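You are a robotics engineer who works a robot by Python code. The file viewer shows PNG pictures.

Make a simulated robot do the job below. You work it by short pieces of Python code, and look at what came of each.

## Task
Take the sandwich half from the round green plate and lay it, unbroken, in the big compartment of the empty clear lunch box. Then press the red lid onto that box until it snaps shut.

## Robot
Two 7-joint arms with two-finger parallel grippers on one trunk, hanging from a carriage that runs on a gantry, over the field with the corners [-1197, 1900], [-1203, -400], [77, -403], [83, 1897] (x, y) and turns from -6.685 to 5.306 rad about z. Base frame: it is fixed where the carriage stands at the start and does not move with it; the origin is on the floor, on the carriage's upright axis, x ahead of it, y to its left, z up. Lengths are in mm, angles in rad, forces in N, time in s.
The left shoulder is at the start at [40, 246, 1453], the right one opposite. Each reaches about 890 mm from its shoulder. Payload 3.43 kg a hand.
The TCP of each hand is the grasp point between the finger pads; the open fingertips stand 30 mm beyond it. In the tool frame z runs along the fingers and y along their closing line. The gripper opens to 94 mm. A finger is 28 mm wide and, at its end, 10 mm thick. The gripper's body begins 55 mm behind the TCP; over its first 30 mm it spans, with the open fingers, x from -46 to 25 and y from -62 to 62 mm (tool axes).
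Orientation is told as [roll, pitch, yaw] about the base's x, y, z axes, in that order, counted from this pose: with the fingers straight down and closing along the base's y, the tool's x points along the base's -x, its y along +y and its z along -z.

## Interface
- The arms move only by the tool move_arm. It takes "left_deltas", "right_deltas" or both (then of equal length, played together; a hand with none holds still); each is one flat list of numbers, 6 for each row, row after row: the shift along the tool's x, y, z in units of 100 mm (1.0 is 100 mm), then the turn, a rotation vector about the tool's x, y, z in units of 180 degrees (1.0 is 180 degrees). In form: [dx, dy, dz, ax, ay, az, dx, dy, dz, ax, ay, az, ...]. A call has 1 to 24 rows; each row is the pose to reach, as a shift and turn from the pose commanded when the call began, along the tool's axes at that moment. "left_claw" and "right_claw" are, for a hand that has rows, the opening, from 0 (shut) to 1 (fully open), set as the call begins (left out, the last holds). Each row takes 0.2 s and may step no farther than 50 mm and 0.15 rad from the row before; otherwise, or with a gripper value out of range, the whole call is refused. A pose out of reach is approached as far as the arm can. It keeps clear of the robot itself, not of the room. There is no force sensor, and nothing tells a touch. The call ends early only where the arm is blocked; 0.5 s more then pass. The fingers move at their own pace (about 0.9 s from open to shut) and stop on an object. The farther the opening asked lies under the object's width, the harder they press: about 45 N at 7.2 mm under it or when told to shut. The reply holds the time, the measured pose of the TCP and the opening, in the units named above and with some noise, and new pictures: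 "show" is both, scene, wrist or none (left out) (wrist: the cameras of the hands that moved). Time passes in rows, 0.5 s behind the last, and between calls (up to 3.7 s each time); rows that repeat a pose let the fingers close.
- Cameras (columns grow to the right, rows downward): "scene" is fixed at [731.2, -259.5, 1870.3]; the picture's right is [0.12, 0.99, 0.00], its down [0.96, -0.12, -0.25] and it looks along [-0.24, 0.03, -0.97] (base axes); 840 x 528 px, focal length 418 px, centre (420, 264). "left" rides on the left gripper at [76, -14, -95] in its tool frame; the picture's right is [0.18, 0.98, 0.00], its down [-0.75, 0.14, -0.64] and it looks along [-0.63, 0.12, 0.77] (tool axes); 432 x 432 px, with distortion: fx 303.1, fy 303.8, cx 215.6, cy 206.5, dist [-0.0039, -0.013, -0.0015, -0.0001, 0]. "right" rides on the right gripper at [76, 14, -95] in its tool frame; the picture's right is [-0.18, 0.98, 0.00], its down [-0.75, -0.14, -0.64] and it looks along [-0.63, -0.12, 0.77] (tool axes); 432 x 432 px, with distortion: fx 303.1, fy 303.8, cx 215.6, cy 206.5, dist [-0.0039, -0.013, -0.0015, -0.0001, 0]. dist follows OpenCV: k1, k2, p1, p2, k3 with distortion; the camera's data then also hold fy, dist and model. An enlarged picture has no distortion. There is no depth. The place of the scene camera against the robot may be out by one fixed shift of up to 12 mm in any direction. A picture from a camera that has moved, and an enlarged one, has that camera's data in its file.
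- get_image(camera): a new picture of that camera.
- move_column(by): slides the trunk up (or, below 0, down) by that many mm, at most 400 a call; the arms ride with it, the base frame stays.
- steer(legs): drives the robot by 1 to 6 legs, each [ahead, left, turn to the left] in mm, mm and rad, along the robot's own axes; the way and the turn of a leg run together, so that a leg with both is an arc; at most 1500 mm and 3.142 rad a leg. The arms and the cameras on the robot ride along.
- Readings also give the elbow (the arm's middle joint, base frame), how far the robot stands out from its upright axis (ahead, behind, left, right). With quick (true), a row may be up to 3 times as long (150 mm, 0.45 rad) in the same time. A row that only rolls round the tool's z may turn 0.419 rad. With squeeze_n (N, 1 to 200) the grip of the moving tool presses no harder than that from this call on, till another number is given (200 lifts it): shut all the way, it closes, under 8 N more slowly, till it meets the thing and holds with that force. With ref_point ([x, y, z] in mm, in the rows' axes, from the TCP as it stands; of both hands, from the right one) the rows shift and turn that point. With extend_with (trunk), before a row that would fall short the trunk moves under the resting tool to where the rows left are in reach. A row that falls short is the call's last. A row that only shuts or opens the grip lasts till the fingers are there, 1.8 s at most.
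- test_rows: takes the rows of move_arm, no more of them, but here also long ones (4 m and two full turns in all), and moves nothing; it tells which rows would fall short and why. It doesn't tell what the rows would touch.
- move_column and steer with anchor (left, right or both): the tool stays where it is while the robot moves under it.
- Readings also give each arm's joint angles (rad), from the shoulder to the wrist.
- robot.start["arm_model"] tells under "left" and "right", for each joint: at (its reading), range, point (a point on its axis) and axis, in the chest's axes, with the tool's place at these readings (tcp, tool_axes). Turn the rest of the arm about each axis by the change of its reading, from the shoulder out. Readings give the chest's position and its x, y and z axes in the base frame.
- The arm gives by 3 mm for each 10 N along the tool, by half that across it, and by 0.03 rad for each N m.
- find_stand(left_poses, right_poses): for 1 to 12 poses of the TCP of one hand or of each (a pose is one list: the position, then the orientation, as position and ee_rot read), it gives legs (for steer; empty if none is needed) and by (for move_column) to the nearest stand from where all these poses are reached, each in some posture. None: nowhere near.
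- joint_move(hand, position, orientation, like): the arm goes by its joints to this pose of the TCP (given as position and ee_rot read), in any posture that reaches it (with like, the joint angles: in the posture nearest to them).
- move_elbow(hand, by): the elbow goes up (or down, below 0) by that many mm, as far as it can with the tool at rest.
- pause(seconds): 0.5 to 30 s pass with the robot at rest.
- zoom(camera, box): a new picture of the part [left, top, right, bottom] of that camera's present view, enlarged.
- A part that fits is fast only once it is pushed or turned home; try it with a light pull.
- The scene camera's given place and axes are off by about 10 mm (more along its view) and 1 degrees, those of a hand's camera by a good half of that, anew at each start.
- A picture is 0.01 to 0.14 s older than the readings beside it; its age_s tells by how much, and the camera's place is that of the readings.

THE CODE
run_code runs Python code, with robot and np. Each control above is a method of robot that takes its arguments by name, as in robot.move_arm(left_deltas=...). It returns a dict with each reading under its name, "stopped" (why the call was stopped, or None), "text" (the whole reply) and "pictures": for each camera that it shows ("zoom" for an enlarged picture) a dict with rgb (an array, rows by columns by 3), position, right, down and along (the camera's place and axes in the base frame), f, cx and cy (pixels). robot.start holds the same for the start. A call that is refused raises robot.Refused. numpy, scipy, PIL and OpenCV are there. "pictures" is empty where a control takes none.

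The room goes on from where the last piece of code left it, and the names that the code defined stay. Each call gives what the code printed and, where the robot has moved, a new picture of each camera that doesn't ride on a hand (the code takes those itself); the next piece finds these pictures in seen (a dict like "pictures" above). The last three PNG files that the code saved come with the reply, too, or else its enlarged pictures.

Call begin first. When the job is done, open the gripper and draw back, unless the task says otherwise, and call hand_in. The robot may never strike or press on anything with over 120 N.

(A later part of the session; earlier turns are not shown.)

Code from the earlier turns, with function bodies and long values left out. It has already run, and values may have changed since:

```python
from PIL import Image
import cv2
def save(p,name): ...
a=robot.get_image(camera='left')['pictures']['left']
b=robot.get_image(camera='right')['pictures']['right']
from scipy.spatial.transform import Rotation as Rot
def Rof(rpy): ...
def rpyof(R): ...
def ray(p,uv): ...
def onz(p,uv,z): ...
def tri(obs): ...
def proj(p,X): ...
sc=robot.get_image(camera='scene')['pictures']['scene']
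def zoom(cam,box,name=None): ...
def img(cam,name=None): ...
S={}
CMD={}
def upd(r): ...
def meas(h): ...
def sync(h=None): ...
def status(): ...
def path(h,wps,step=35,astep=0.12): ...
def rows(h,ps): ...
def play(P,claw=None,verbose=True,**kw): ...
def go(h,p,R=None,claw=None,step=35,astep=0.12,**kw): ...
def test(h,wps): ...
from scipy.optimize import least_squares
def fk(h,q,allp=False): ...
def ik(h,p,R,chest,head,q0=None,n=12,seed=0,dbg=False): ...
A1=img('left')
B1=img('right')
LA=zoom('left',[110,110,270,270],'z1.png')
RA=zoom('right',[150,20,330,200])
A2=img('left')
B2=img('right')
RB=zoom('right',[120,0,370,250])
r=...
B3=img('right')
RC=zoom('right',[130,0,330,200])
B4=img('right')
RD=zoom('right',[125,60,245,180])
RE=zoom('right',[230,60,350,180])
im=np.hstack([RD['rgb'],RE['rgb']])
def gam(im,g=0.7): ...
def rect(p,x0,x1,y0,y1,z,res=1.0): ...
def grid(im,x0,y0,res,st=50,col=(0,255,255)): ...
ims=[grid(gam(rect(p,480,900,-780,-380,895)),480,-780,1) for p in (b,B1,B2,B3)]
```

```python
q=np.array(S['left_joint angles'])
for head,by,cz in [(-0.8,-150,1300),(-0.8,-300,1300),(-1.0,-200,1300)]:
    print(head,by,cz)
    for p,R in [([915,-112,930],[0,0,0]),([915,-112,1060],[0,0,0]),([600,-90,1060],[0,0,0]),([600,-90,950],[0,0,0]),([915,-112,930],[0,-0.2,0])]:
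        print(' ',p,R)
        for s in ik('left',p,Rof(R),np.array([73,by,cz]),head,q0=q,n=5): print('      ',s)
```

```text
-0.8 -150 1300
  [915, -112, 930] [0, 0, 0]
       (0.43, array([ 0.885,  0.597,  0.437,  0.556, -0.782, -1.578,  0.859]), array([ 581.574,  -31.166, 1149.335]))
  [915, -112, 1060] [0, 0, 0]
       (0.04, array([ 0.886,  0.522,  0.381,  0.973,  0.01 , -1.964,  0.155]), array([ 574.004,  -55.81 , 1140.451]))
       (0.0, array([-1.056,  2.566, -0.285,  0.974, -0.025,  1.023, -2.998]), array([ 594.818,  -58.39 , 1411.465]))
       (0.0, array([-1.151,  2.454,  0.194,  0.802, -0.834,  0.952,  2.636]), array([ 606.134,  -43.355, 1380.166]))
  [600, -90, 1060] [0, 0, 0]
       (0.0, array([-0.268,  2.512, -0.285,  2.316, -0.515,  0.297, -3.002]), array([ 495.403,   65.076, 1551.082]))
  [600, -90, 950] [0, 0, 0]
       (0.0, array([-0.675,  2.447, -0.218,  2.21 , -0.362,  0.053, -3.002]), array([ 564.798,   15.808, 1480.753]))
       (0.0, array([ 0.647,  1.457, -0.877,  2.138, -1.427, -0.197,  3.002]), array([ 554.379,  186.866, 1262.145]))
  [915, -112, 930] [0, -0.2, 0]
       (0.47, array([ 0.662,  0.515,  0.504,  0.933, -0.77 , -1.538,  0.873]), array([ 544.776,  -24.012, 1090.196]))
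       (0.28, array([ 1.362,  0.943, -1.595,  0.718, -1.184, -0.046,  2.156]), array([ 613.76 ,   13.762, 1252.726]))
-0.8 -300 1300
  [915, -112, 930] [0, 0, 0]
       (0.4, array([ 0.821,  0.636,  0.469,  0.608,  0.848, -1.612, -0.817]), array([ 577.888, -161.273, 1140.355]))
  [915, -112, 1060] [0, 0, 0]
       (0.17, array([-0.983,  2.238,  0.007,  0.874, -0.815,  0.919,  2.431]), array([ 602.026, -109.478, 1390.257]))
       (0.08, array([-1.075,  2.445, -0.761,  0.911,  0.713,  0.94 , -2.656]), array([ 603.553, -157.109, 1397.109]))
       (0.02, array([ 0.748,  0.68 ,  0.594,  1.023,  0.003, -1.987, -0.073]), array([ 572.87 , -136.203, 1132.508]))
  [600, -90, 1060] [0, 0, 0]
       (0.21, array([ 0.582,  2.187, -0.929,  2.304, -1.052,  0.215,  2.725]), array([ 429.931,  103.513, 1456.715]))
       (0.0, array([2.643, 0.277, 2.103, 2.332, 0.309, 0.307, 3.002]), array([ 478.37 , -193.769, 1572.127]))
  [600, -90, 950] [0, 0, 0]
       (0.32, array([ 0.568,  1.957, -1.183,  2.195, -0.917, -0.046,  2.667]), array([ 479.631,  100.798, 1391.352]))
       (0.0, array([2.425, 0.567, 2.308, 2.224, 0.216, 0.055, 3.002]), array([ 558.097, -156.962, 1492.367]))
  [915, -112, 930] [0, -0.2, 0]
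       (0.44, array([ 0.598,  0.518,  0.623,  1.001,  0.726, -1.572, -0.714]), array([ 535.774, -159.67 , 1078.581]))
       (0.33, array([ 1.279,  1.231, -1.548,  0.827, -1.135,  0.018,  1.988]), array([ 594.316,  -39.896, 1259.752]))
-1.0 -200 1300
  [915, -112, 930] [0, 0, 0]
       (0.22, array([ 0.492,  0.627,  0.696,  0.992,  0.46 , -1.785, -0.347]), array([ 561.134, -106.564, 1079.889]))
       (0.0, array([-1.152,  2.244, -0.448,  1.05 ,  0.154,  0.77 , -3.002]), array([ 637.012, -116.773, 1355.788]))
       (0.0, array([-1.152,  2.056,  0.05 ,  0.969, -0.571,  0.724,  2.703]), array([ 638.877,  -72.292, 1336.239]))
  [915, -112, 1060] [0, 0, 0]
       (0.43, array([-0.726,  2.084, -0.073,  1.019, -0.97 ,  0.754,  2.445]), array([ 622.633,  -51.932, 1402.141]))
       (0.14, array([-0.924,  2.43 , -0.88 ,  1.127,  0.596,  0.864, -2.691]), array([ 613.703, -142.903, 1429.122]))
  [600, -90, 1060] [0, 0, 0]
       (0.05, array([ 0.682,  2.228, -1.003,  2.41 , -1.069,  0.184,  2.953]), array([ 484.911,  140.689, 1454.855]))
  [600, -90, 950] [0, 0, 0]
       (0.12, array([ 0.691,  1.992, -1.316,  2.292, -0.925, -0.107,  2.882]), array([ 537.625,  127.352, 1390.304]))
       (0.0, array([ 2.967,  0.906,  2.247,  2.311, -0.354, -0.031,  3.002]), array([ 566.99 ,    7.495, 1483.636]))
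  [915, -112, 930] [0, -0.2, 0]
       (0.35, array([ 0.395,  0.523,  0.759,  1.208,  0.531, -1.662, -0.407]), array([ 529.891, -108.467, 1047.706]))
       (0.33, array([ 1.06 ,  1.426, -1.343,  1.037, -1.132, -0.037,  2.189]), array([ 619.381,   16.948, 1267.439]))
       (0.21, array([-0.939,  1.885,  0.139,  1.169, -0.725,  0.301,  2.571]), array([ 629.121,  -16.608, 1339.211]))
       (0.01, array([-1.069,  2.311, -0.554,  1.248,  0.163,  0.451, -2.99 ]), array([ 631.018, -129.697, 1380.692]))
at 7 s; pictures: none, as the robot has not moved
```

```python
r=upd(robot.move_column(by=90));print(r['stopped']);sync()
go('left',[690,200,1100],[0,0,0.45])
status()
r=upd(robot.steer(legs=[[0,0,-0.45]]));print(r['stopped']);sync();status()
A3=img('left','w.png')
```

```text
the arm was blocked (arm near the robot's body); the commanded pose is now the measured one
STOP stopped in row 2 (left hand): the arm was blocked (arm near the robot's body); the commanded pose is now the measured one time_s: 8.5
left_position: [708.3, -77.6, 1078.0]
left_ee_rot: [0.003, 0.001, 0.002]
left_opening: 93.8
left_joint angles: [0.852, -0.23, -0.131, 1.121, -0.133, -1.997, 0.382]
left_elbow: [376.1, 15.0, 1147.8]
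left hand out of reach, approached as far as the arm can: row 1 (row 1: the arm would meet the robot's body; short by 18.0 mm and 0.035 rad)
right_position: [469.7, -560.1, 999.0]
right_ee_rot: [-0.006, -0.698, 0.004]
right_opening: 94.1
right_joint angles: [0.093, 1.721, -0.787, 2.285, -0.206, -0.583, 1.789]
right_elbow: [130.8, -734.4, 1374.5]
left joints allow a turn about the tool's z of: [0.0, -2.967]
trunk travel left (down, up): [-575.0, 206.0]
robot x, y, heading: [73.6, -151.4, 0.0]
stands out: [687.0, 94.0, 315.0, 659.0]
chest position: [70.6, -151.8, 1342.4]
chest axes: [[1.0, 0.0, 0.0], [0.0, 1.0, 0.0002], [0.0, -0.0002, 1.0]]
stopped in row 2 (left hand): the arm was blocked (arm near the robot's body); the commanded pose is now the measured one
left [708.3, -77.6, 1078.0] [0.003, 0.001, 0.002] open 93.8 q [0.852, -0.23, -0.131, 1.121, -0.133, -1.997, 0.382] elb [376.1, 15.0, 1147.8]
right [469.7, -560.1, 999.0] [-0.006, -0.698, 0.004] open 94.1 q [0.093, 1.721, -0.787, 2.285, -0.206, -0.583, 1.789] elb [130.8, -734.4, 1374.5]
base [73.6, -151.4, 0.0] chest [70.6, -151.8, 1342.4] t 8.5
None
left [677.9, -361.4, 1078.6] [0.004, -0.002, -0.448] open 93.8 q [0.853, -0.23, -0.131, 1.119, -0.133, -1.997, 0.382] elb [421.3, -138.6, 1149.1]
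right [253.4, -693.5, 999.1] [-0.006, -0.697, -0.446] open 94.1 q [0.093, 1.721, -0.787, 2.283, -0.206, -0.583, 1.787] elb [-128.4, -704.7, 1371.8]
base [71.1, -152.8, -0.453] chest [70.7, -151.8, 1342.4] t 10.3
at 10 s; pictures: scene, w.png
```

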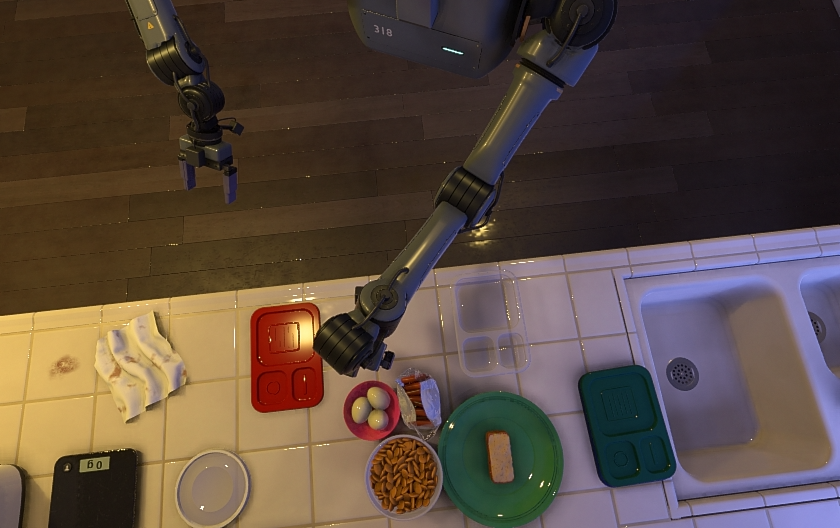

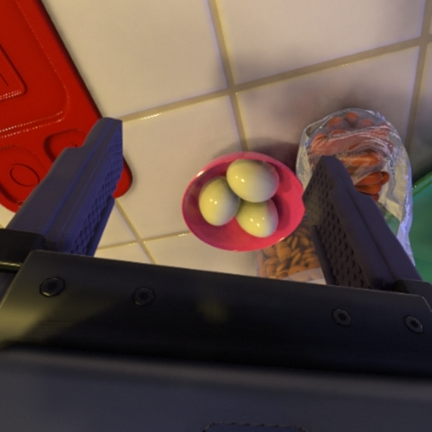

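```python
class Halt(Exception): pass
def chk(r):
    upd(r)
    if r['stopped']:
        sync();print(r['text']);raise Halt(r['stopped'])
    return r
_play=play
def play(P,claw=None,verbose=True,soft=False,**kw):
    r=_play(P,claw,verbose,**kw)
    if (r['stopped'] or 'short' in r['text']) and not soft: raise Halt('move stopped')
    return r
def steer(legs,**kw):
    r=chk(robot.steer(legs=[[float(x) for x in l] for l in legs],**kw));sync();return r
def column(by,**kw):
    r=chk(robot.move_column(by=float(by),**kw));sync();return r
def wsteer(dx,dy,**kw):
    h=S['robot x, y, heading'][2]
    return steer([[np.cos(h)*dx+np.sin(h)*dy,-np.sin(h)*dx+np.cos(h)*dy,0]],**kw)
test('left',[([715,-370,1095],[0,-0.35,-0.448])])
go('left',[715,-370,1095],[0,-0.35,-0.448]);status()
```

```text
every row is in reach
left at [ 714.4 -370.  1094.9] rpy [0.004, -0.348, -0.445] err [-0.6  0.  -0.1] rot [0.004 0.    0.004] open 93.8
left [714.4, -370.0, 1094.9] [0.004, -0.348, -0.445] open 93.8 q [0.782, -0.14, -0.241, 1.29, -0.152, -1.747, 0.429] elb [422.5, -109.3, 1125.6]
right [253.0, -693.7, 999.2] [-0.006, -0.697, -0.446] open 94.1 q [0.093, 1.721, -0.787, 2.285, -0.206, -0.583, 1.789] elb [-131.8, -704.8, 1372.5]
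base [71.0, -152.8, -0.453] chest [70.6, -151.8, 1342.4] t 12.0
at 12 s; pictures: scene
```

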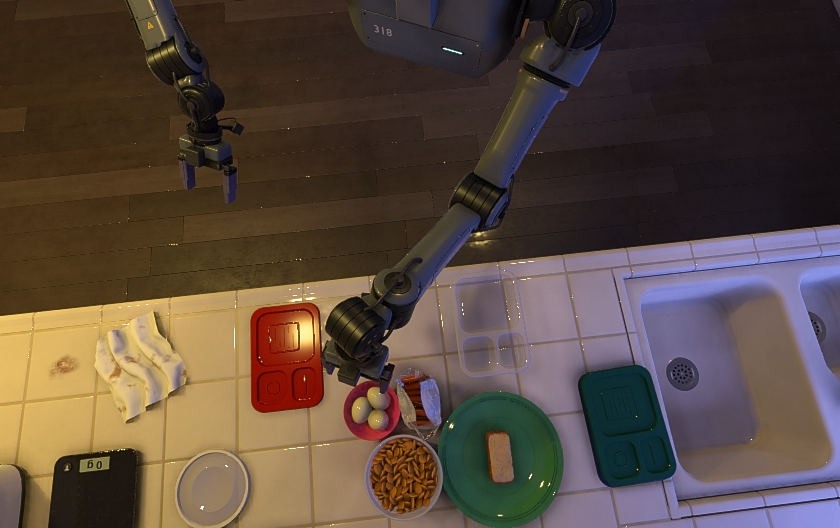

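```python
column(60)
go('left',[782,236,1130],[0,-0.3,0.45]);
steer([[0,0,-0.45]]);status()
A4=img('left','w.png')
```

```text
STOP stopped in row 10 (left hand): the arm was blocked (arm near the robot's body); the commanded pose is now the measured one time_s: 15.7
left_position: [747.4, -88.4, 1142.8]
left_ee_rot: [-0.01, -0.323, -0.027]
left_opening: 93.8
left_joint angles: [0.499, 0.105, 0.152, 1.744, -0.126, -1.937, 0.351]
left_elbow: [403.0, 7.0, 1119.8]
right_position: [252.4, -693.3, 1058.9]
right_ee_rot: [-0.006, -0.697, -0.446]
right_opening: 94.1
right_joint angles: [0.096, 1.723, -0.789, 2.285, -0.209, -0.581, 1.791]
right_elbow: [-130.9, -705.3, 1434.9]
left joints allow a turn about the tool's z of: [0.0, -3.142]
trunk travel left (down, up): [-634.0, 147.0]
robot x, y, heading: [71.0, -152.8, -0.453]
stands out: [624.0, 94.0, 413.0, 658.0]
chest position: [70.4, -151.6, 1401.8]
chest axes: [[0.9008, -0.4343, -0.0003], [0.4343, 0.9008, 0.0005], [0.0001, -0.0006, 1.0]]
stopped in row 10 (left hand): the arm was blocked (arm near the robot's body); the commanded pose is now the measured one
Traceback (most recent call last):
  File "code16", line 3, in <module>
    go('left',[782,236,1130],[0,-0.3,0.45]);
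    ~~^^^^^^^^^^^^^^^^^^^^^^^^^^^^^^^^^^^^^
  File "code5", line 47, in go
    return play({h:path(h,[(p,R)],step,astep)},claw=None if claw is None else {h:claw},**kw)
  File "code15", line 11, in play
    if (r['stopped'] or 'short' in r['text']) and not soft: raise Halt('move stopped')
                                                            ^^^^^^^^^^^^^^^^^^^^^^^^^^
Halt: move stopped
at 16 s; pictures: scene
```

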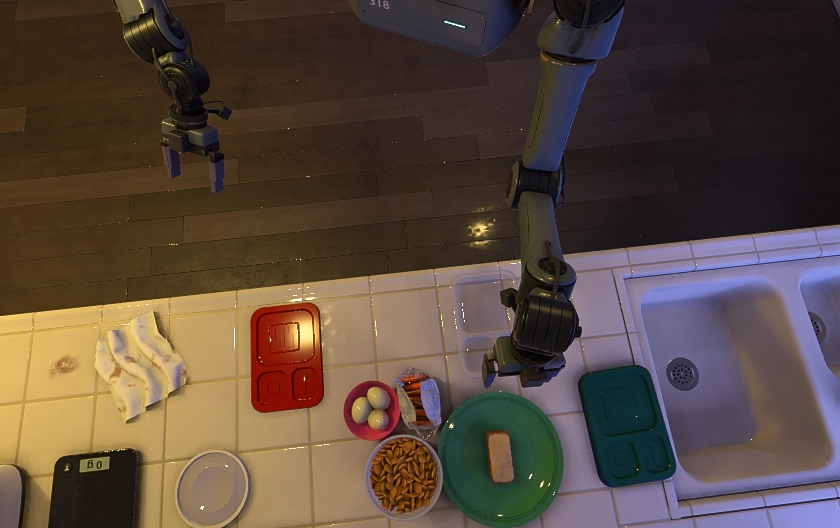

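```python
def sim(h,wps,chest=None,head=None,q=None):
    chest=np.array(S['chest position']) if chest is None else np.array(chest);head=S['robot x, y, heading'][2] if head is None else head
    Rc=Rot.from_euler('z',head).as_matrix();q=np.array(S[h+'_joint angles'] if q is None else q,float)
    qs=[]
    for p,R in path(h,wps,20,0.08):
        pl=Rc.T@(p-chest);Rl=Rc.T@R
        def f(q):
            a,b=fk(h,q);return np.r_[(a-pl),300*Rot.from_matrix(b@Rl.T).as_rotvec()]
        for it in range(4):
            e=f(q);J=np.stack([(f(q+1e-4*np.eye(7)[i])-e)/1e-4 for i in range(7)],1)
            q=q-J.T@np.linalg.solve(J@J.T+25*np.eye(6),e)
        qs.append(q)
    qs=np.array(qs);print('qmin',qs.min(0),'\nqmax',qs.max(0),'\nqend',qs[-1],'res',np.linalg.norm(f(q)))
    return qs
W=[([850,-88,1135],[0,-0.35,0]),([850,80,1130],[0,-0.35,0.22]),([805,240,1130],[0,-0.35,0.45])]
qs=sim('left',W)
go('left',*W[0]);A4=img('left')
play({'left':path('left',W[1:])})
steer([[0,0,-0.45]]);status()
A5=img('left')
Image.fromarray(np.hstack([A4['rgb'],A5['rgb']])).save('w.png')
```

```text
qmin [ 0.488  0.123  0.118  1.303 -0.127 -1.903  0.253] 
qmax [ 0.73   0.448  0.628  1.676 -0.102 -1.713  0.366] 
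qend [ 0.488  0.448  0.628  1.46  -0.102 -1.763  0.253] res 4.945916483245764e-10
left at [ 848.6  -90.5 1135. ] rpy [-0.006, -0.352, -0.003] err [-1.4 -2.5  0. ] rot [-0.006 -0.002 -0.005] open 93.8
left at [ 803.2  237.2 1128.7] rpy [-0.008, -0.353, 0.449] err [-1.8 -2.8 -1.3] rot [-0.005 -0.006 -0.004] open 93.8
left [899.8, -120.0, 1128.8] [-0.004, -0.35, -0.003] open 93.8 q [0.487, 0.443, 0.614, 1.466, -0.07, -1.765, 0.23] elb [516.3, -52.8, 1147.6]
right [-0.6, -719.8, 1058.3] [-0.007, -0.698, -0.896] open 94.1 q [0.096, 1.723, -0.789, 2.285, -0.208, -0.581, 1.791] elb [-350.2, -563.3, 1434.3]
base [71.3, -149.0, -0.899] chest [70.5, -152.0, 1401.8] t 21.8
at 22 s; pictures: scene, w.png
```

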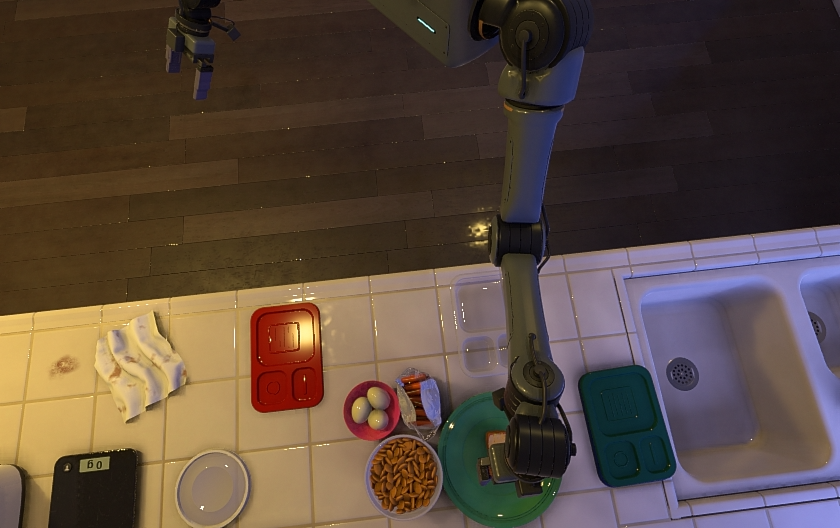

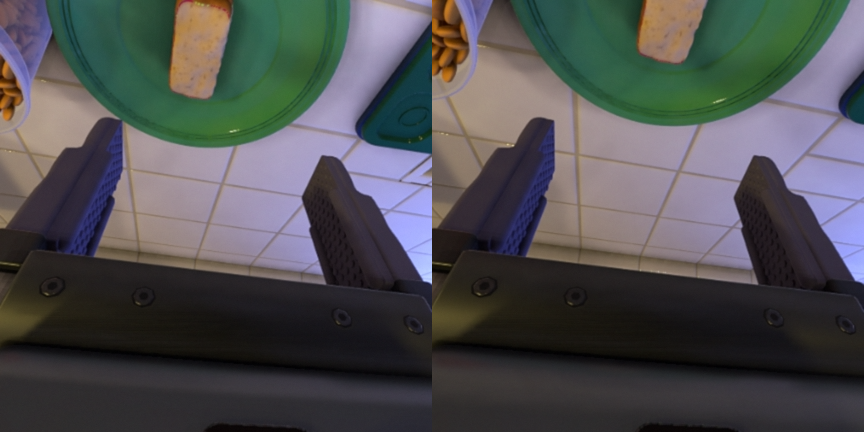

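```python
W=[([905,-112,1060],[0,-0.15,0])]
qs=sim('left',W)
go('left',*W[0]);A6=img('left');LB=zoom('left',[120,0,320,200])
status()
Image.fromarray(np.hstack([A6['rgb'],LB['rgb']])).save('w.png')
ims=[grid(gam(rect(p,840,1020,-190,-30,950,0.5)),840,-190,.5,20) for p in (LA,A4,A6)]
Image.fromarray(np.hstack(ims)).save('z2.png')
```

```text
qmin [ 0.495  0.443  0.625  1.195 -0.076 -1.763  0.204] 
qmax [ 0.54   0.468  0.635  1.408 -0.072 -1.746  0.221] 
qend [ 0.54   0.468  0.635  1.195 -0.076 -1.746  0.204] res 6.398043794008011e-09
left at [ 905.2 -114.1 1060.4] rpy [0.001, -0.148, 0.005] err [ 0.2 -2.1  0.4] rot [0.001 0.002 0.005] open 93.8
left [905.2, -114.1, 1060.4] [0.001, -0.148, 0.005] open 93.8 q [0.543, 0.469, 0.628, 1.194, -0.07, -1.749, 0.206] elb [529.5, -59.8, 1165.2]
right [-1.0, -719.9, 1058.4] [-0.007, -0.698, -0.896] open 94.1 q [0.096, 1.723, -0.789, 2.285, -0.209, -0.581, 1.791] elb [-350.5, -564.4, 1429.8]
base [71.3, -149.0, -0.901] chest [70.4, -152.0, 1401.8] t 22.6
at 23 s; pictures: scene, w.png, z2.png
```

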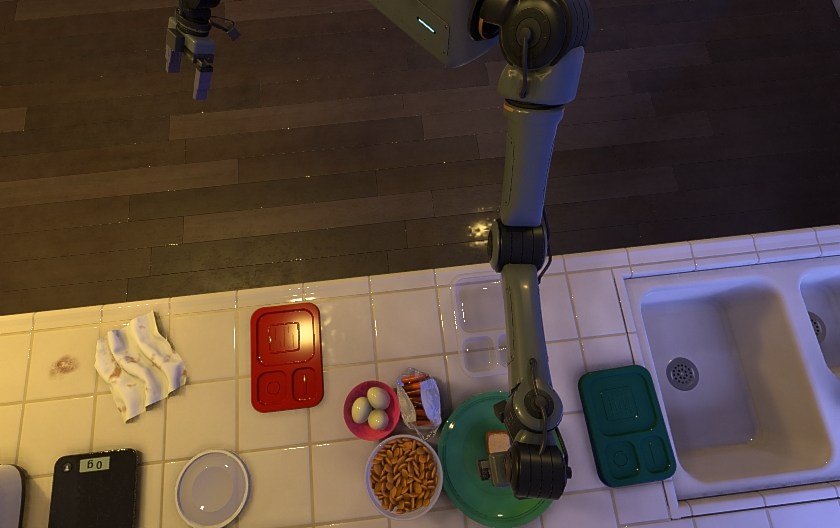

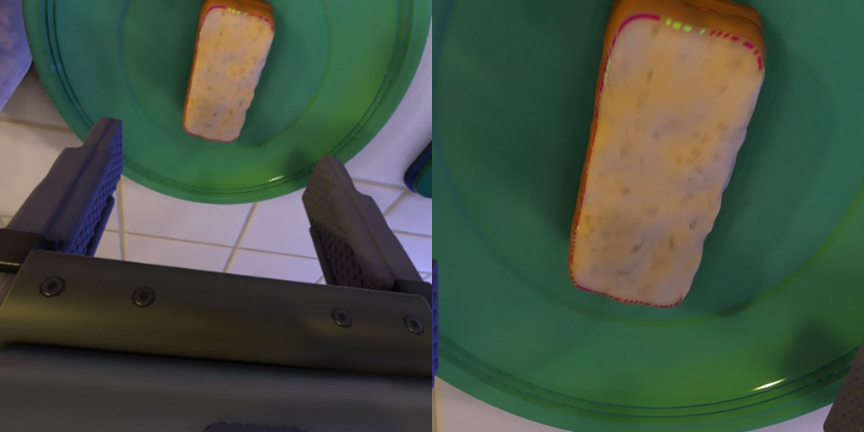

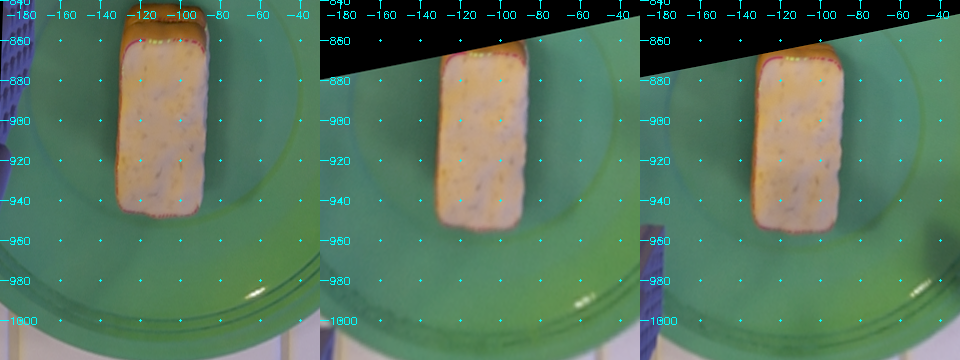

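```python
print('green',tri([(LA,(161,171)),(LB,(682-432,26))]))
print('far edge mid',tri([(LA,(150,301)),(LB,(625-432,301))]))
X,_=tri([(LA,(161,171)),(LB,(682-432,26))])
for nm,p,uv in [('LA near bottom',LA,(174,141)),('LA mid',LA,(172,156)),('A2 bottom',A2,(163,219))]:
    o,d=ray(p,uv);print(nm,o+d*(X[0]-2-o[0])/d[0])
ims=[grid(gam(rect(p,760,1060,-260,40,z,0.75)),760,-260,.75,20) for z in (914,925) for p in (A1,A4,A6)]
Image.fromarray(np.vstack([np.hstack(ims[:3]),np.hstack(ims[3:])])).save('z2.png')
```

```text
green (array([ 873.537, -112.511,  932.273]), [1.4, 1.4])
far edge mid (array([ 975.297, -111.257,  922.156]), [1.5, 1.5])
LA near bottom [ 871.537 -110.134  904.505]
LA mid [ 871.537 -109.687  919.174]
A2 bottom [ 871.537 -110.727  909.045]
at 23 s; pictures: z2.png
```

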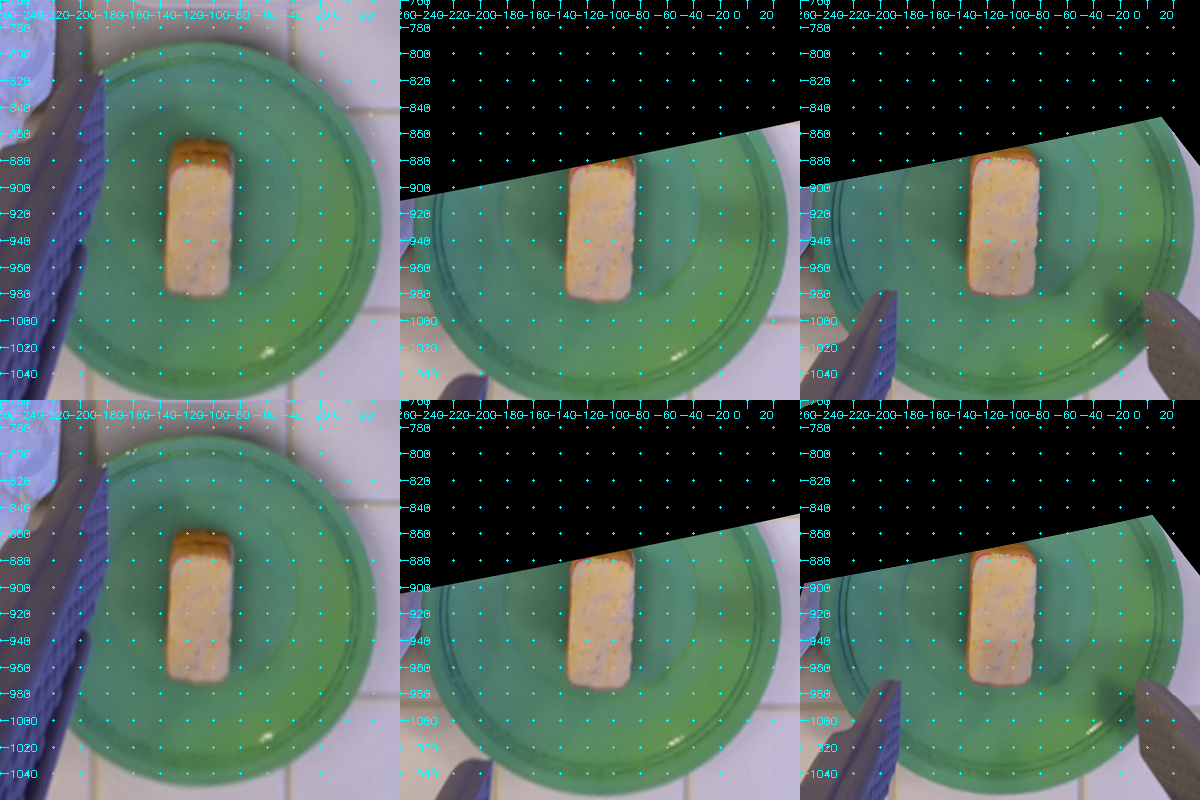

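```python
from scipy.ndimage import gaussian_filter1d
VIEWS=[('left',p) for p in (a,A1,A2,A3,A4,A5,A6)]+[('right',p) for p in (b,B1,B2,B3,B4)]+[('scene',sc)]
G=dict(x0=690.,y0=-352.,px=154.,py=154.,th=0.,z=908.)
def gpt(i,j,G):
    c,s=np.cos(G['th']),np.sin(G['th']);u,v=i*G['px'],j*G['py']
    return np.array([G['x0']+c*u-s*v,G['y0']+s*u+c*v,G['z']])
def detect(p,X,half=34,res=.5,search=20):
    H,W=p['rgb'].shape[:2]
    cs=np.array([X+[dx,dy,0] for dx in(-12,12) for dy in (-12,12)])
    if ((cs-p['position'])@p['along']).min()<50: return None
    uv=proj(p,cs)
    if uv.min()<2 or uv[:,0].max()>W-3 or uv[:,1].max()>H-3: return None
    C=X.copy()
    for it in range(2):
        im=rect(p,C[0]-half,C[0]+half+.01,C[1]-half,C[1]+half+.01,C[2],res).astype(float)
        g=np.log(im[...,2]+5);n=g.shape[0];c=n//2;out=[];sc_=[]
        for ax in (1,0):
            gg=g if ax==1 else g.T
            prs=[np.median(gg[:,:c-8],1),np.median(gg[:,c+8:],1)]
            ds=[gaussian_filter1d(pr,3.5)-gaussian_filter1d(pr,10) for pr in prs]
            d=ds[0]+ds[1];s=int((search if it==0 else 4)/res)
            k=c-s+np.argmin(d[c-s:c+s+1])
            den=d[k-1]-2*d[k]+d[k+1];kk=k+(0.5*(d[k-1]-d[k+1])/den if den>0 else 0)
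            out.append((kk-c)*res);sc_+= [-ds[0][k],-ds[1][k]]
        C=C+[out[0],out[1],0]
    core=im[c-24:c+24,c-24:c+24]
    if min(sc_)<0.015 or max(sc_)>0.35 or np.percentile(core.mean(2),3)<0.6*np.median(core.mean(2)) or np.median(core[...,1])<60 or np.median(core[...,0])<60: return None
    return proj(p,C)[0]
def alldet(views,G,fix=lambda h,p:p,search=20):
    obs=[]
    for k,(h,p) in enumerate(views):
        pp=fix(h,p)
        for i in range(-1,4):
            for j in range(-4,4):
                X=gpt(i,j,G)
                if np.linalg.norm(X-p['position'])>(1400 if h=='scene' else 750): continue
                uv=detect(pp,X,search=search)
                if uv is not None: obs.append((k,i,j,uv))
    return obs
OBS=alldet(VIEWS,G);print(len(OBS))
def showobs(views,obs,name):
    ims=[]
    for k,(h,p) in enumerate(views):
        if h=='scene': continue
        im=gam(p['rgb']).copy()
        for kk,i,j,uv in obs:
            if kk==k: cv2.circle(im,(int(round(uv[0])),int(round(uv[1]))),4,(255,0,0),1)
        ims.append(im[:300])
    while len(ims)%4: ims.append(ims[0]*0)
    Image.fromarray(np.vstack([np.hstack(ims[i:i+4]) for i in range(0,len(ims),4)])).save(name)
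showobs(VIEWS,OBS,'z1.png')
```

```text
49
at 23 s; pictures: z1.png
```

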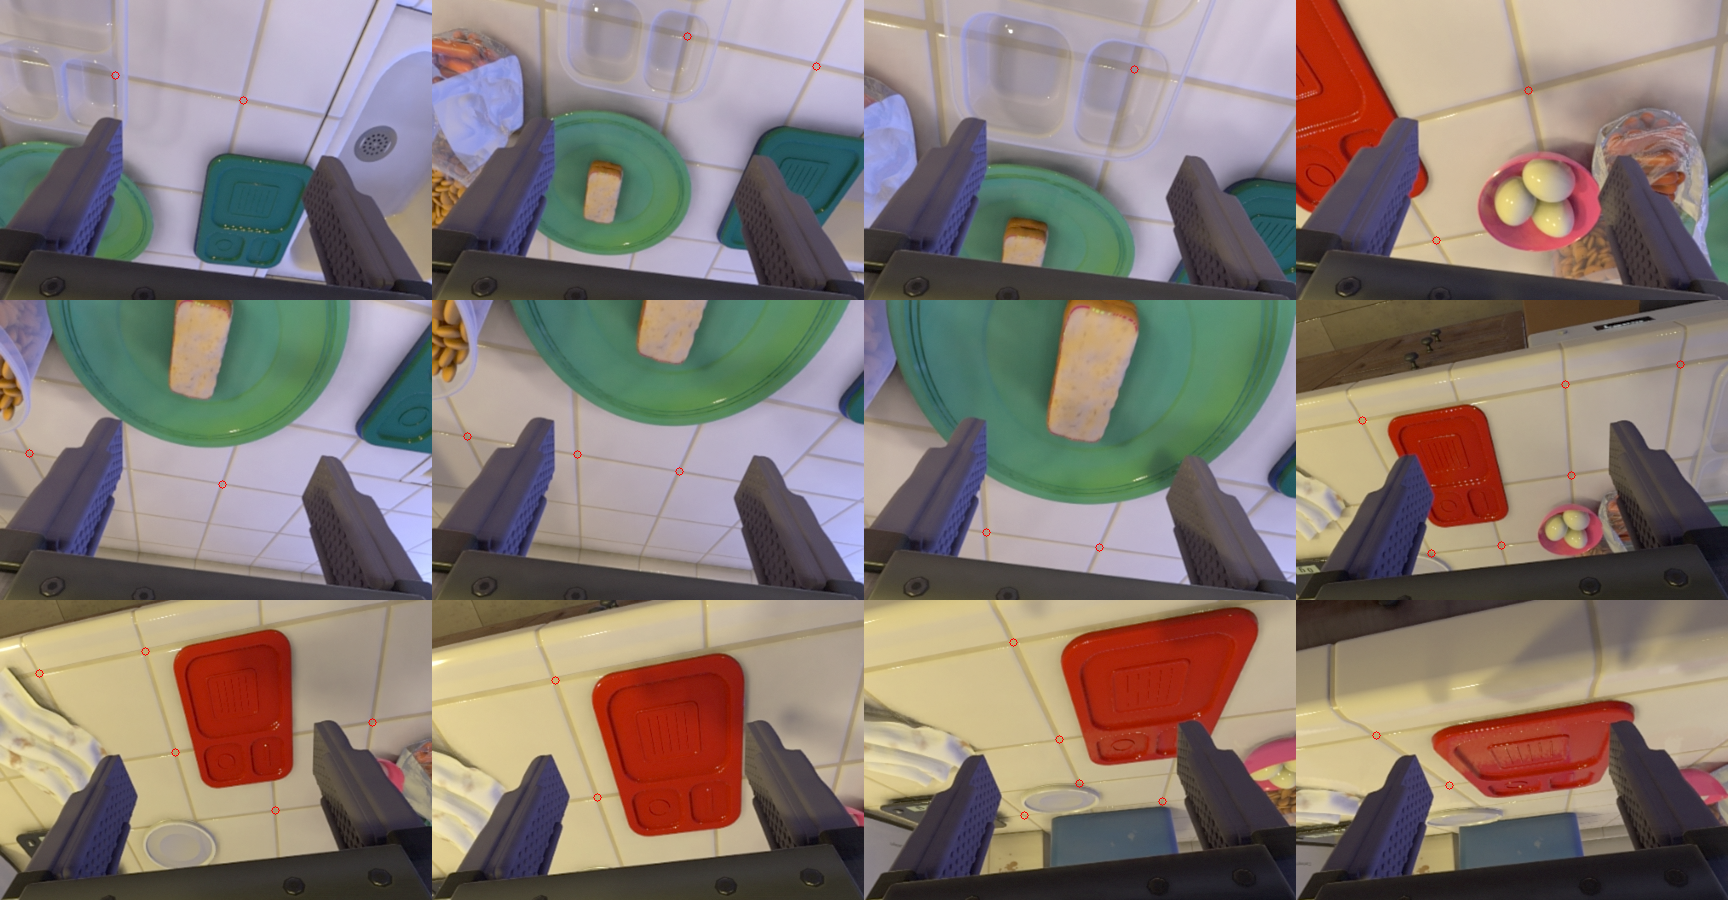

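```python
CAL={h:np.zeros(6) for h in('left','right','scene')}
def corr(p,c):
    M=np.stack([p['right'],p['down'],p['along']],1).astype(float)
    u,_,vt=np.linalg.svd(M);M=u@vt
    M2=M@cv2.Rodrigues(np.array(c[3:],float))[0]
    q=dict(p);q['position']=np.array(p['position'])+M@c[:3];q['right'],q['down'],q['along']=M2.T
    return q
def fx(h,p): return corr(p,CAL[h])
def bundle(views,obs,free=(),extra=None):
    global G
    nv=len(views);nf=len(free)
    F0=[tri([(fx(*views[k]),uv) for k,uv in f])[0] for f in free]
    def unpack(x):
        cal={h:x[6*i:6*i+6]*[1,1,1,.001,.001,.001] for i,h in enumerate(('left','right','scene'))}
        g=dict(x0=x[18],y0=x[19],px=x[20],py=x[21],th=x[22]*.001,z=x[23])
        return cal,g,x[24:24+6*nv].reshape(nv,6),x[24+6*nv:].reshape(nf,3)
    def f(x):
        cal,g,dv,Fp=unpack(x)
        ps=[corr(p,cal[h]+dv[k]*[1,1,1,.001,.001,.001]) for k,(h,p) in enumerate(views)]
        r=[(proj(ps[k],gpt(i,j,g))[0]-uv)/(0.6*max(1,views[k][1]['f']/500)) for k,i,j,uv in obs]
        for ff,X in zip(free,Fp):
            r+=[(proj(ps[k],X)[0]-uv)/(0.6*max(1,views[k][1]['f']/400)) for k,uv in ff]
        r=np.concatenate(r);r=np.sign(r)*np.sqrt(2*(np.sqrt(1+r*r/4)-1))*2
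        e=extra(cal) if extra else []
        return np.r_[r,x[:12]/np.tile([3.5,3.5,3.5,7,7,7],2),x[12:18]/[10,10,15,15,15,15],(dv/[.7,.7,.7,1.5,1.5,1.5]).ravel(),(x[20]-x[21])/.5,e]
    x0=np.r_[np.concatenate([CAL[h]/[1,1,1,.001,.001,.001] for h in('left','right','scene')]),G['x0'],G['y0'],G['px'],G['py'],G['th']*1000,G['z'],np.zeros(6*nv),np.ravel(F0)]
    s=least_squares(f,x0,max_nfev=15)
    cal,g,dv,Fp=unpack(s.x);CAL.update(cal);G=g
    sd=np.sqrt(np.diag(np.linalg.inv(s.jac.T@s.jac)))
    print('cost',s.cost,'n',len(s.fun),'rms',np.sqrt(np.mean(s.fun[:2*len(obs)]**2)))
    for i,h in enumerate(cal): print(h,s.x[6*i:6*i+6],'sd',sd[6*i:6*i+6])
    print({k:round(float(v),3) for k,v in g.items()},sd[18:24]);print('free',Fp)
    return s,dv
VIEWS+= [('left',LA),('left',LB)]
FREE=[[(13,(161,171)),(14,(250,26))],[(13,(150,301)),(14,(193,301))]]
s,dv=bundle(VIEWS,OBS,FREE);print(dv.round(1))
```

```text
cost 18.614526981045522 n 215 rms 0.3906424801798386
left [ -1.103  -0.125  -3.035 -10.299   1.01   -4.256] sd [2.061 1.888 1.473 3.699 3.212 2.417]
right [ 0.949 -0.664 -6.678 -2.718 -0.419 -9.493] sd [2.155 2.042 1.376 2.255 2.399 2.293]
scene [ 2.554 -2.04  -8.185  7.116 -1.211 -7.541] sd [3.54  5.41  3.184 5.615 3.117 2.56 ]
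{'x0': 695.014, 'y0': -352.334, 'px': 155.666, 'py': 155.893, 'th': -0.002, 'z': 909.529} [1.401 1.974 0.458 0.416 1.863 1.562]
free [[ 872.196 -113.427  941.164]
 [ 970.872 -111.954  933.351]]
[[ 0.3 -0.3  0.2  0.4  0.6  0.3]
 [-0.1  0.   0.1 -0.1 -0.1 -0.1]
 [-0.4 -0.3 -0.1  0.4 -0.5 -0.3]
 [ 0.3  0.1 -0.1 -0.1  0.2  0.3]
 [-0.   0.1 -0.1 -0.2 -0.2 -0.2]
 [-0.2 -0.1  0.   0.2 -0.5  0.1]
 [ 0.1  0.6 -0.1 -1.1  0.2 -0.2]
 [-0.  -0.1  0.4 -0.  -0.1  0. ]
 [ 0.5  0.  -0.3  0.1  1.2 -0.1]
 [-0.5  0.7 -0.  -1.3 -0.8 -0.5]
 [ 0.2 -1.  -0.4  1.4  0.1  0.2]
 [-0.1  0.3  0.1 -0.2 -0.4 -0.1]
 [ 0.  -0.  -0.   0.1 -0.  -0.1]
 [ 0.2  0.1  0.1 -0.1  0.4  0.1]
 [-0.2 -0.1 -0.1  0.1 -0.1 -0.2]]
at 23 s; pictures: none, as the robot has not moved
```

```python
column(-50)
W=[([917,-112,990],[0,-0.03,-0.02])]
qs=sim('left',W)
go('left',*W[0],claw=0.85);
A7=img('left');LC=zoom('left',[120,0,340,220])
Image.fromarray(np.hstack([A7['rgb'],LC['rgb']])).save('w.png')
ims=[grid(gam(rect(fx('left',p),840,1020,-190,-30,939,0.5)),840,-190,.5,20) for p in (LA,A6,A7)]
Image.fromarray(np.hstack(ims)).save('z2.png')
```

```text
qmin [ 0.592  0.498  0.612  0.947 -0.112 -1.744  0.203] 
qmax [ 0.648  0.533  0.628  1.078 -0.105 -1.731  0.216] 
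qend [ 0.648  0.533  0.612  0.947 -0.112 -1.731  0.203] res 1.1018526038128854e-07
left at [ 917.1 -111.2  989.5] rpy [-0.003, -0.028, -0.023] err [ 0.1  0.8 -0.5] rot [-0.003  0.002 -0.003] open 80.3
at 25 s; pictures: scene, w.png, z2.png
```

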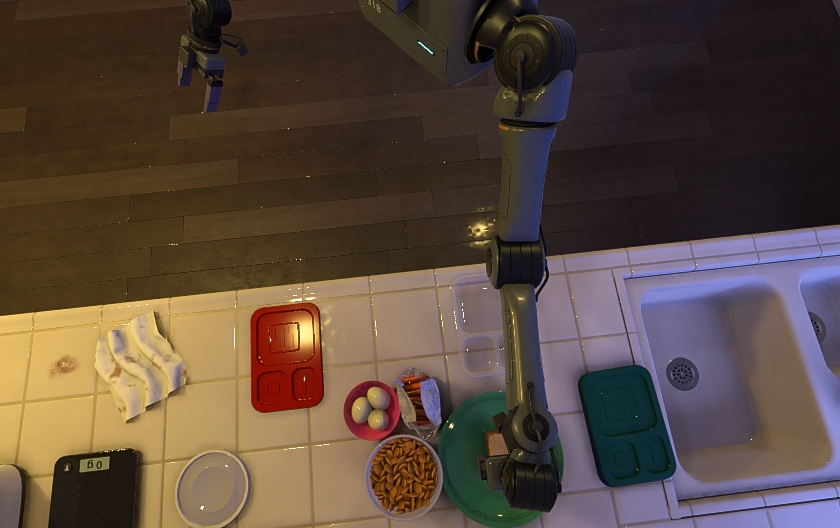

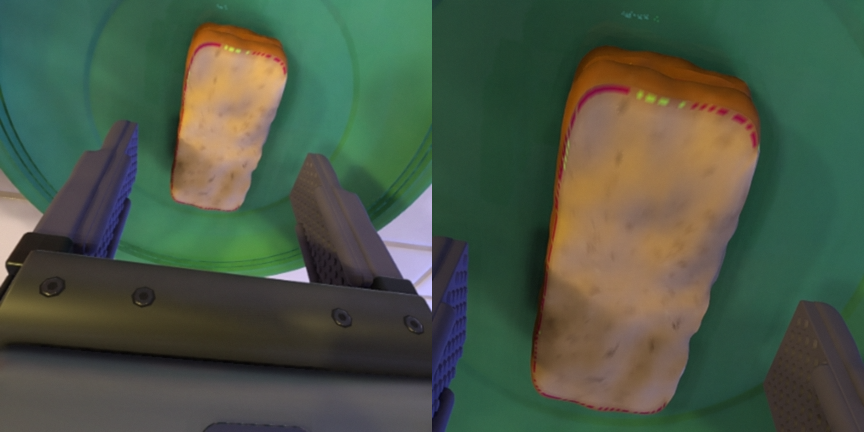

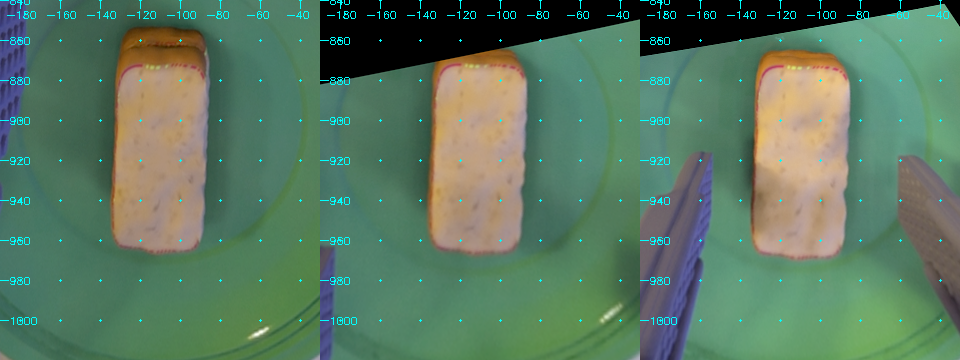

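```python
go('left',[918.5,-111,949],[0,-0.01,-0.02],step=12)
A8=img('left')
def grip(h,c,n=3,**kw):
    return play({h:[CMD[h]]*n},claw={h:c},**kw)
grip('left',0.0,n=8,squeeze_n=4)
A9=img('left')
Image.fromarray(np.hstack([A8['rgb'],A9['rgb']])).save('w.png')
```

```text
left at [ 917.8 -110.6  949.3] rpy [0.002, -0.008, -0.019] err [-0.7  0.4  0.3] rot [0.002 0.002 0.001] open 80.3
left at [ 918.1 -110.5  949.2] rpy [-0.001, -0.009, -0.025] err [-0.4  0.5  0.2] rot [-0.001  0.001 -0.005] open 33.8
at 31 s; pictures: scene, w.png
```

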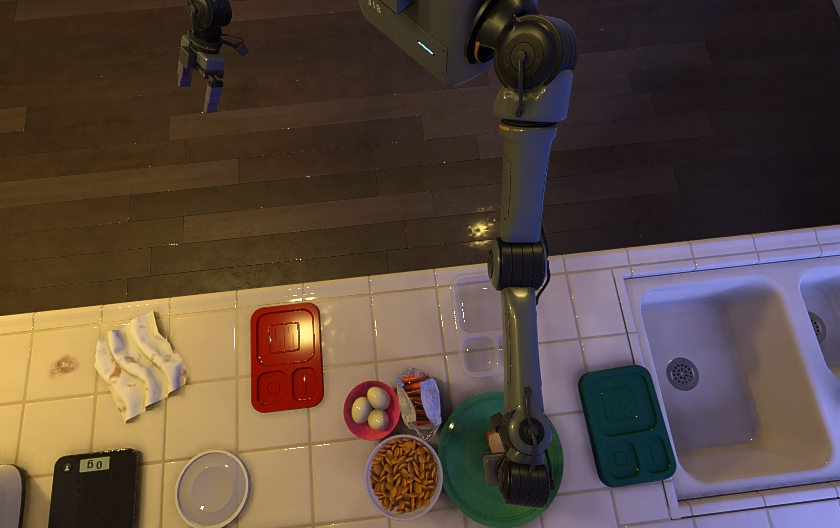

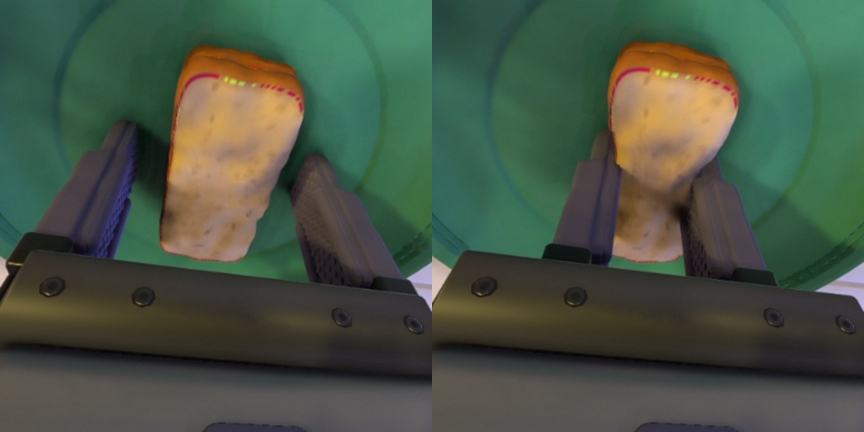

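```python
grip('left',0.40,n=3)
go('left',[918.5,-111,975],None,step=8)
A10=img('left')
Image.fromarray(np.hstack([A9['rgb'],A10['rgb']])).save('w.png')
z=zoom('scene',[450,400,570,520],'z1.png')
```

```text
left at [ 918.1 -110.9  949.2] rpy [-0.001, -0.007, -0.023] err [-0.4  0.1  0.2] rot [-0.001  0.003 -0.003] open 37.4
left at [ 918.9 -109.7  974.6] rpy [-0.001, -0.011, -0.025] err [ 0.4  1.3 -0.4] rot [-0.001 -0.001 -0.005] open 37.4
at 36 s; pictures: scene, w.png, z1.png
```

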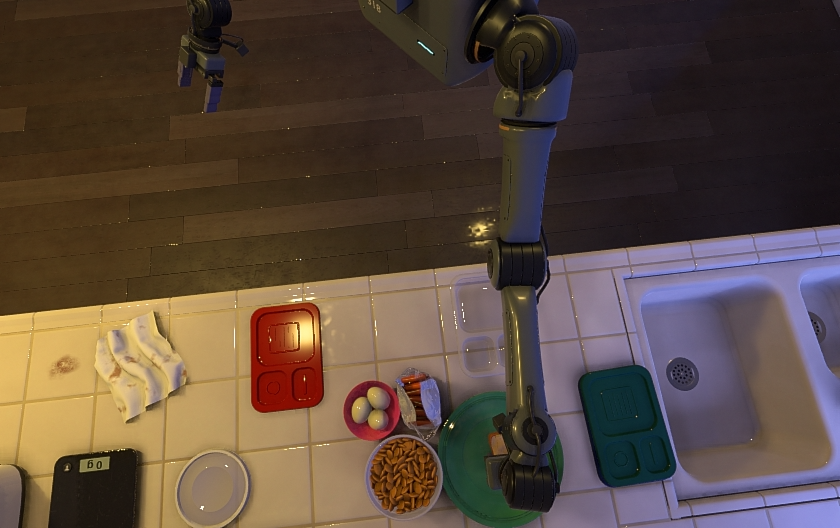

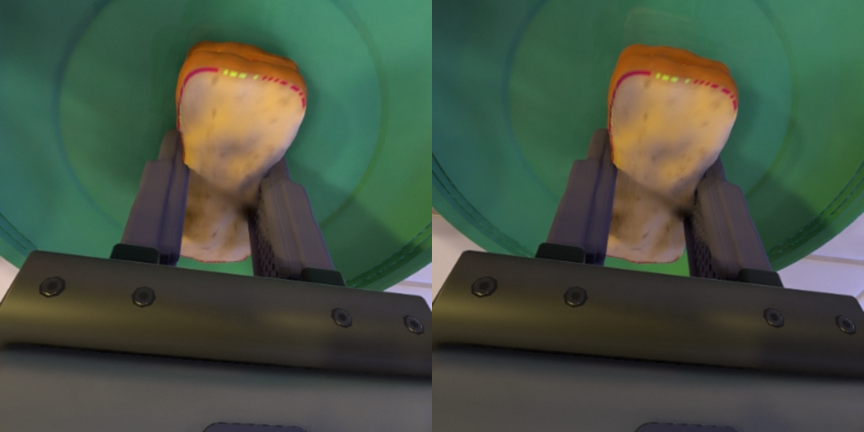

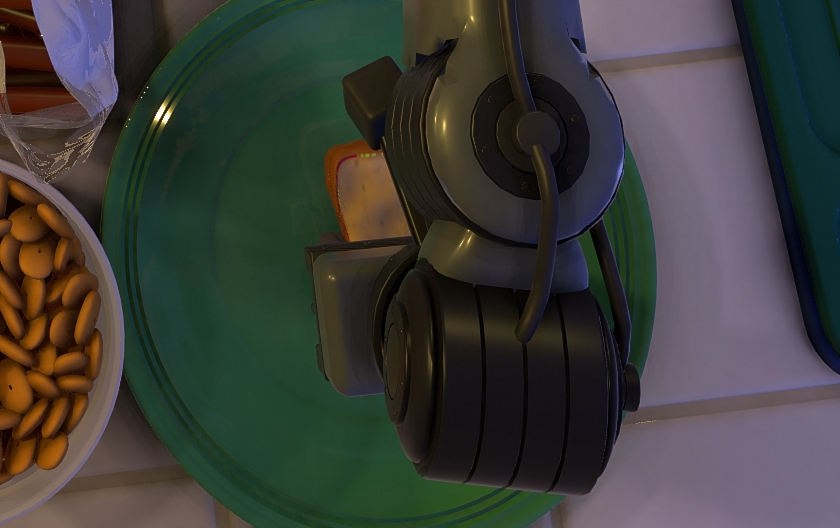

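```python
column(65);print(S['left_position'],S['left_opening'])
def enh(im):
    g=im.astype(float);m=cv2.GaussianBlur(g,(0,0),12);return np.clip(150+(g-m)*3*(120/(m.mean(2,keepdims=True)+20)),0,255).astype(np.uint8)
rowsI=[]
for z in (945,960):
    rowsI.append(np.hstack([grid(enh(rect(fx(h,p),500,790,-190,10,z,0.6)),500,-190,.6,20,(255,0,0)) for h,p in (('scene',sc),('left',a),('left',A1),('left',A2))]))
Image.fromarray(np.vstack(rowsI)).save('z2.png')
```

```text
[918.7, -107.7, 1038.5] 37.4
at 37 s; pictures: scene, z2.png
```

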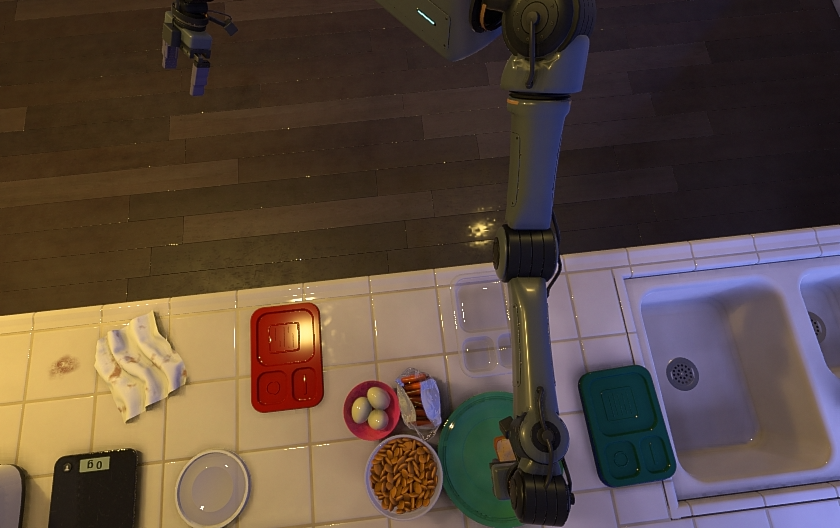

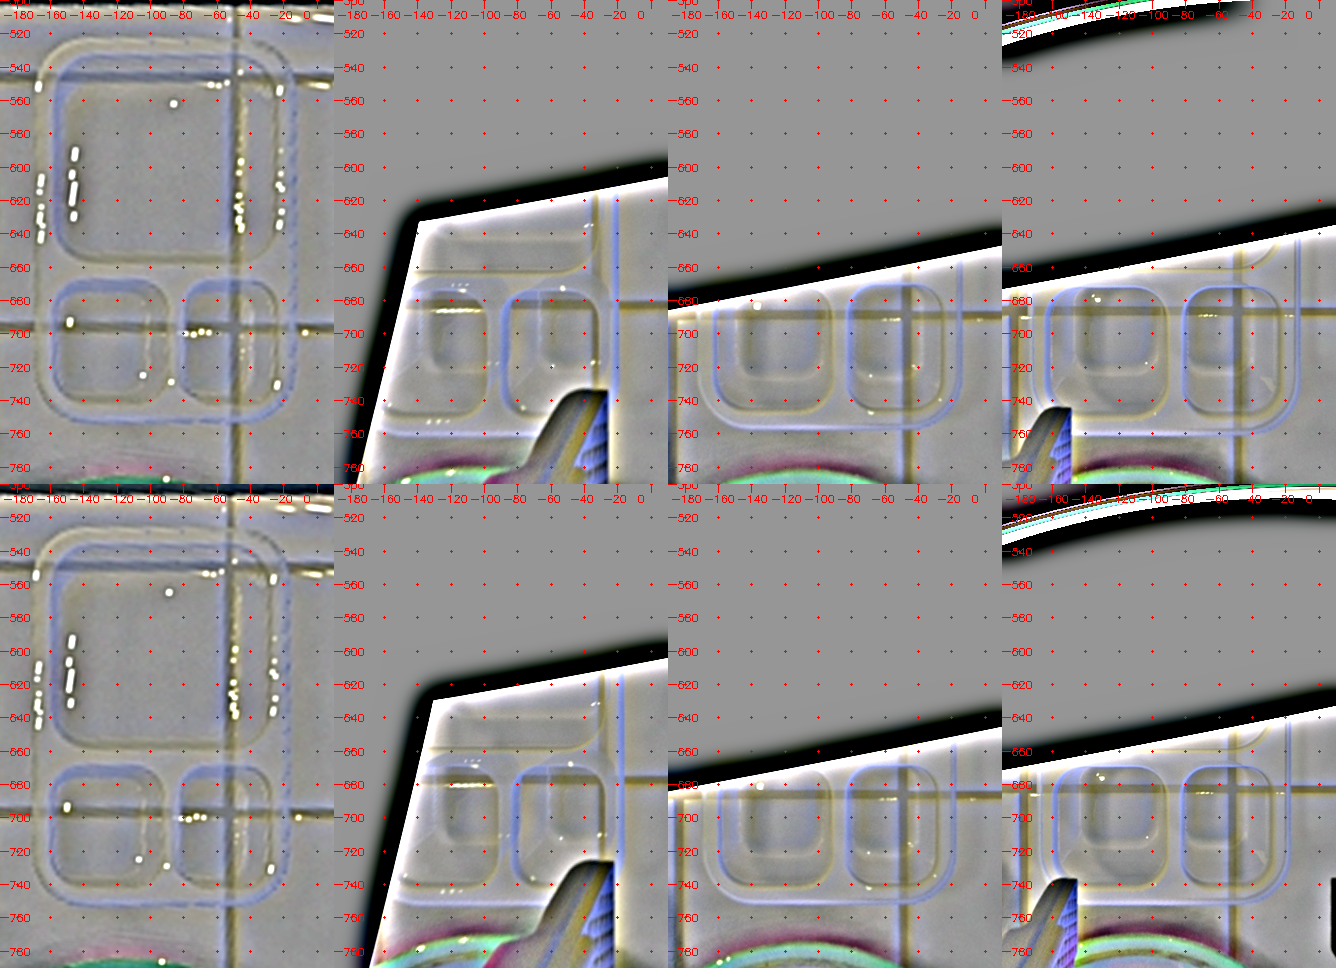

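```python
p=np.array(S['left_position'])
wsteer(597-p[0]+5,-92.5-p[1]);status()
A11=img('left')
W=[([597,-92.5,1035],[0,0,np.pi/2])]
qs=sim('left',W);test('left',W)
W2=[([597,-92.5,1035],[0,0,-np.pi/2])]
qs=sim('left',W2);test('left',W2)
save(A11,'w.png')
```

```text
left [602.6, -91.2, 1039.8] [-0.001, -0.011, -0.02] open 37.4 q [0.661, 0.545, 0.599, 0.878, -0.073, -1.696, 0.164] elb [239.7, -45.3, 1209.5]
right [-315.4, -703.4, 1073.8] [-0.007, -0.699, -0.891] open 94.1 q [0.101, 1.721, -0.794, 2.285, -0.206, -0.581, 1.787] elb [-665.1, -547.4, 1451.4]
base [-246.2, -135.6, -0.894] chest [-245.9, -136.8, 1416.3] t 39.6
qmin [ 0.667  0.536  0.43   0.763 -0.036 -1.697  0.212] 
qmax [ 0.744  0.544  0.586  0.874  0.665 -1.669  1.128] 
qend [ 0.744  0.539  0.43   0.763  0.665 -1.669  1.128] res 4.907190553597622e-09
every row is in reach
qmin [ 0.667  0.547  0.602  0.705 -0.787 -1.695 -0.764] 
qmax [ 0.722  0.629  0.668  0.87  -0.111 -1.645  0.117] 
qend [ 0.722  0.629  0.655  0.705 -0.787 -1.645 -0.764] res 1.7212384958128507e-08
every row is in reach
at 40 s; pictures: scene, w.png
```

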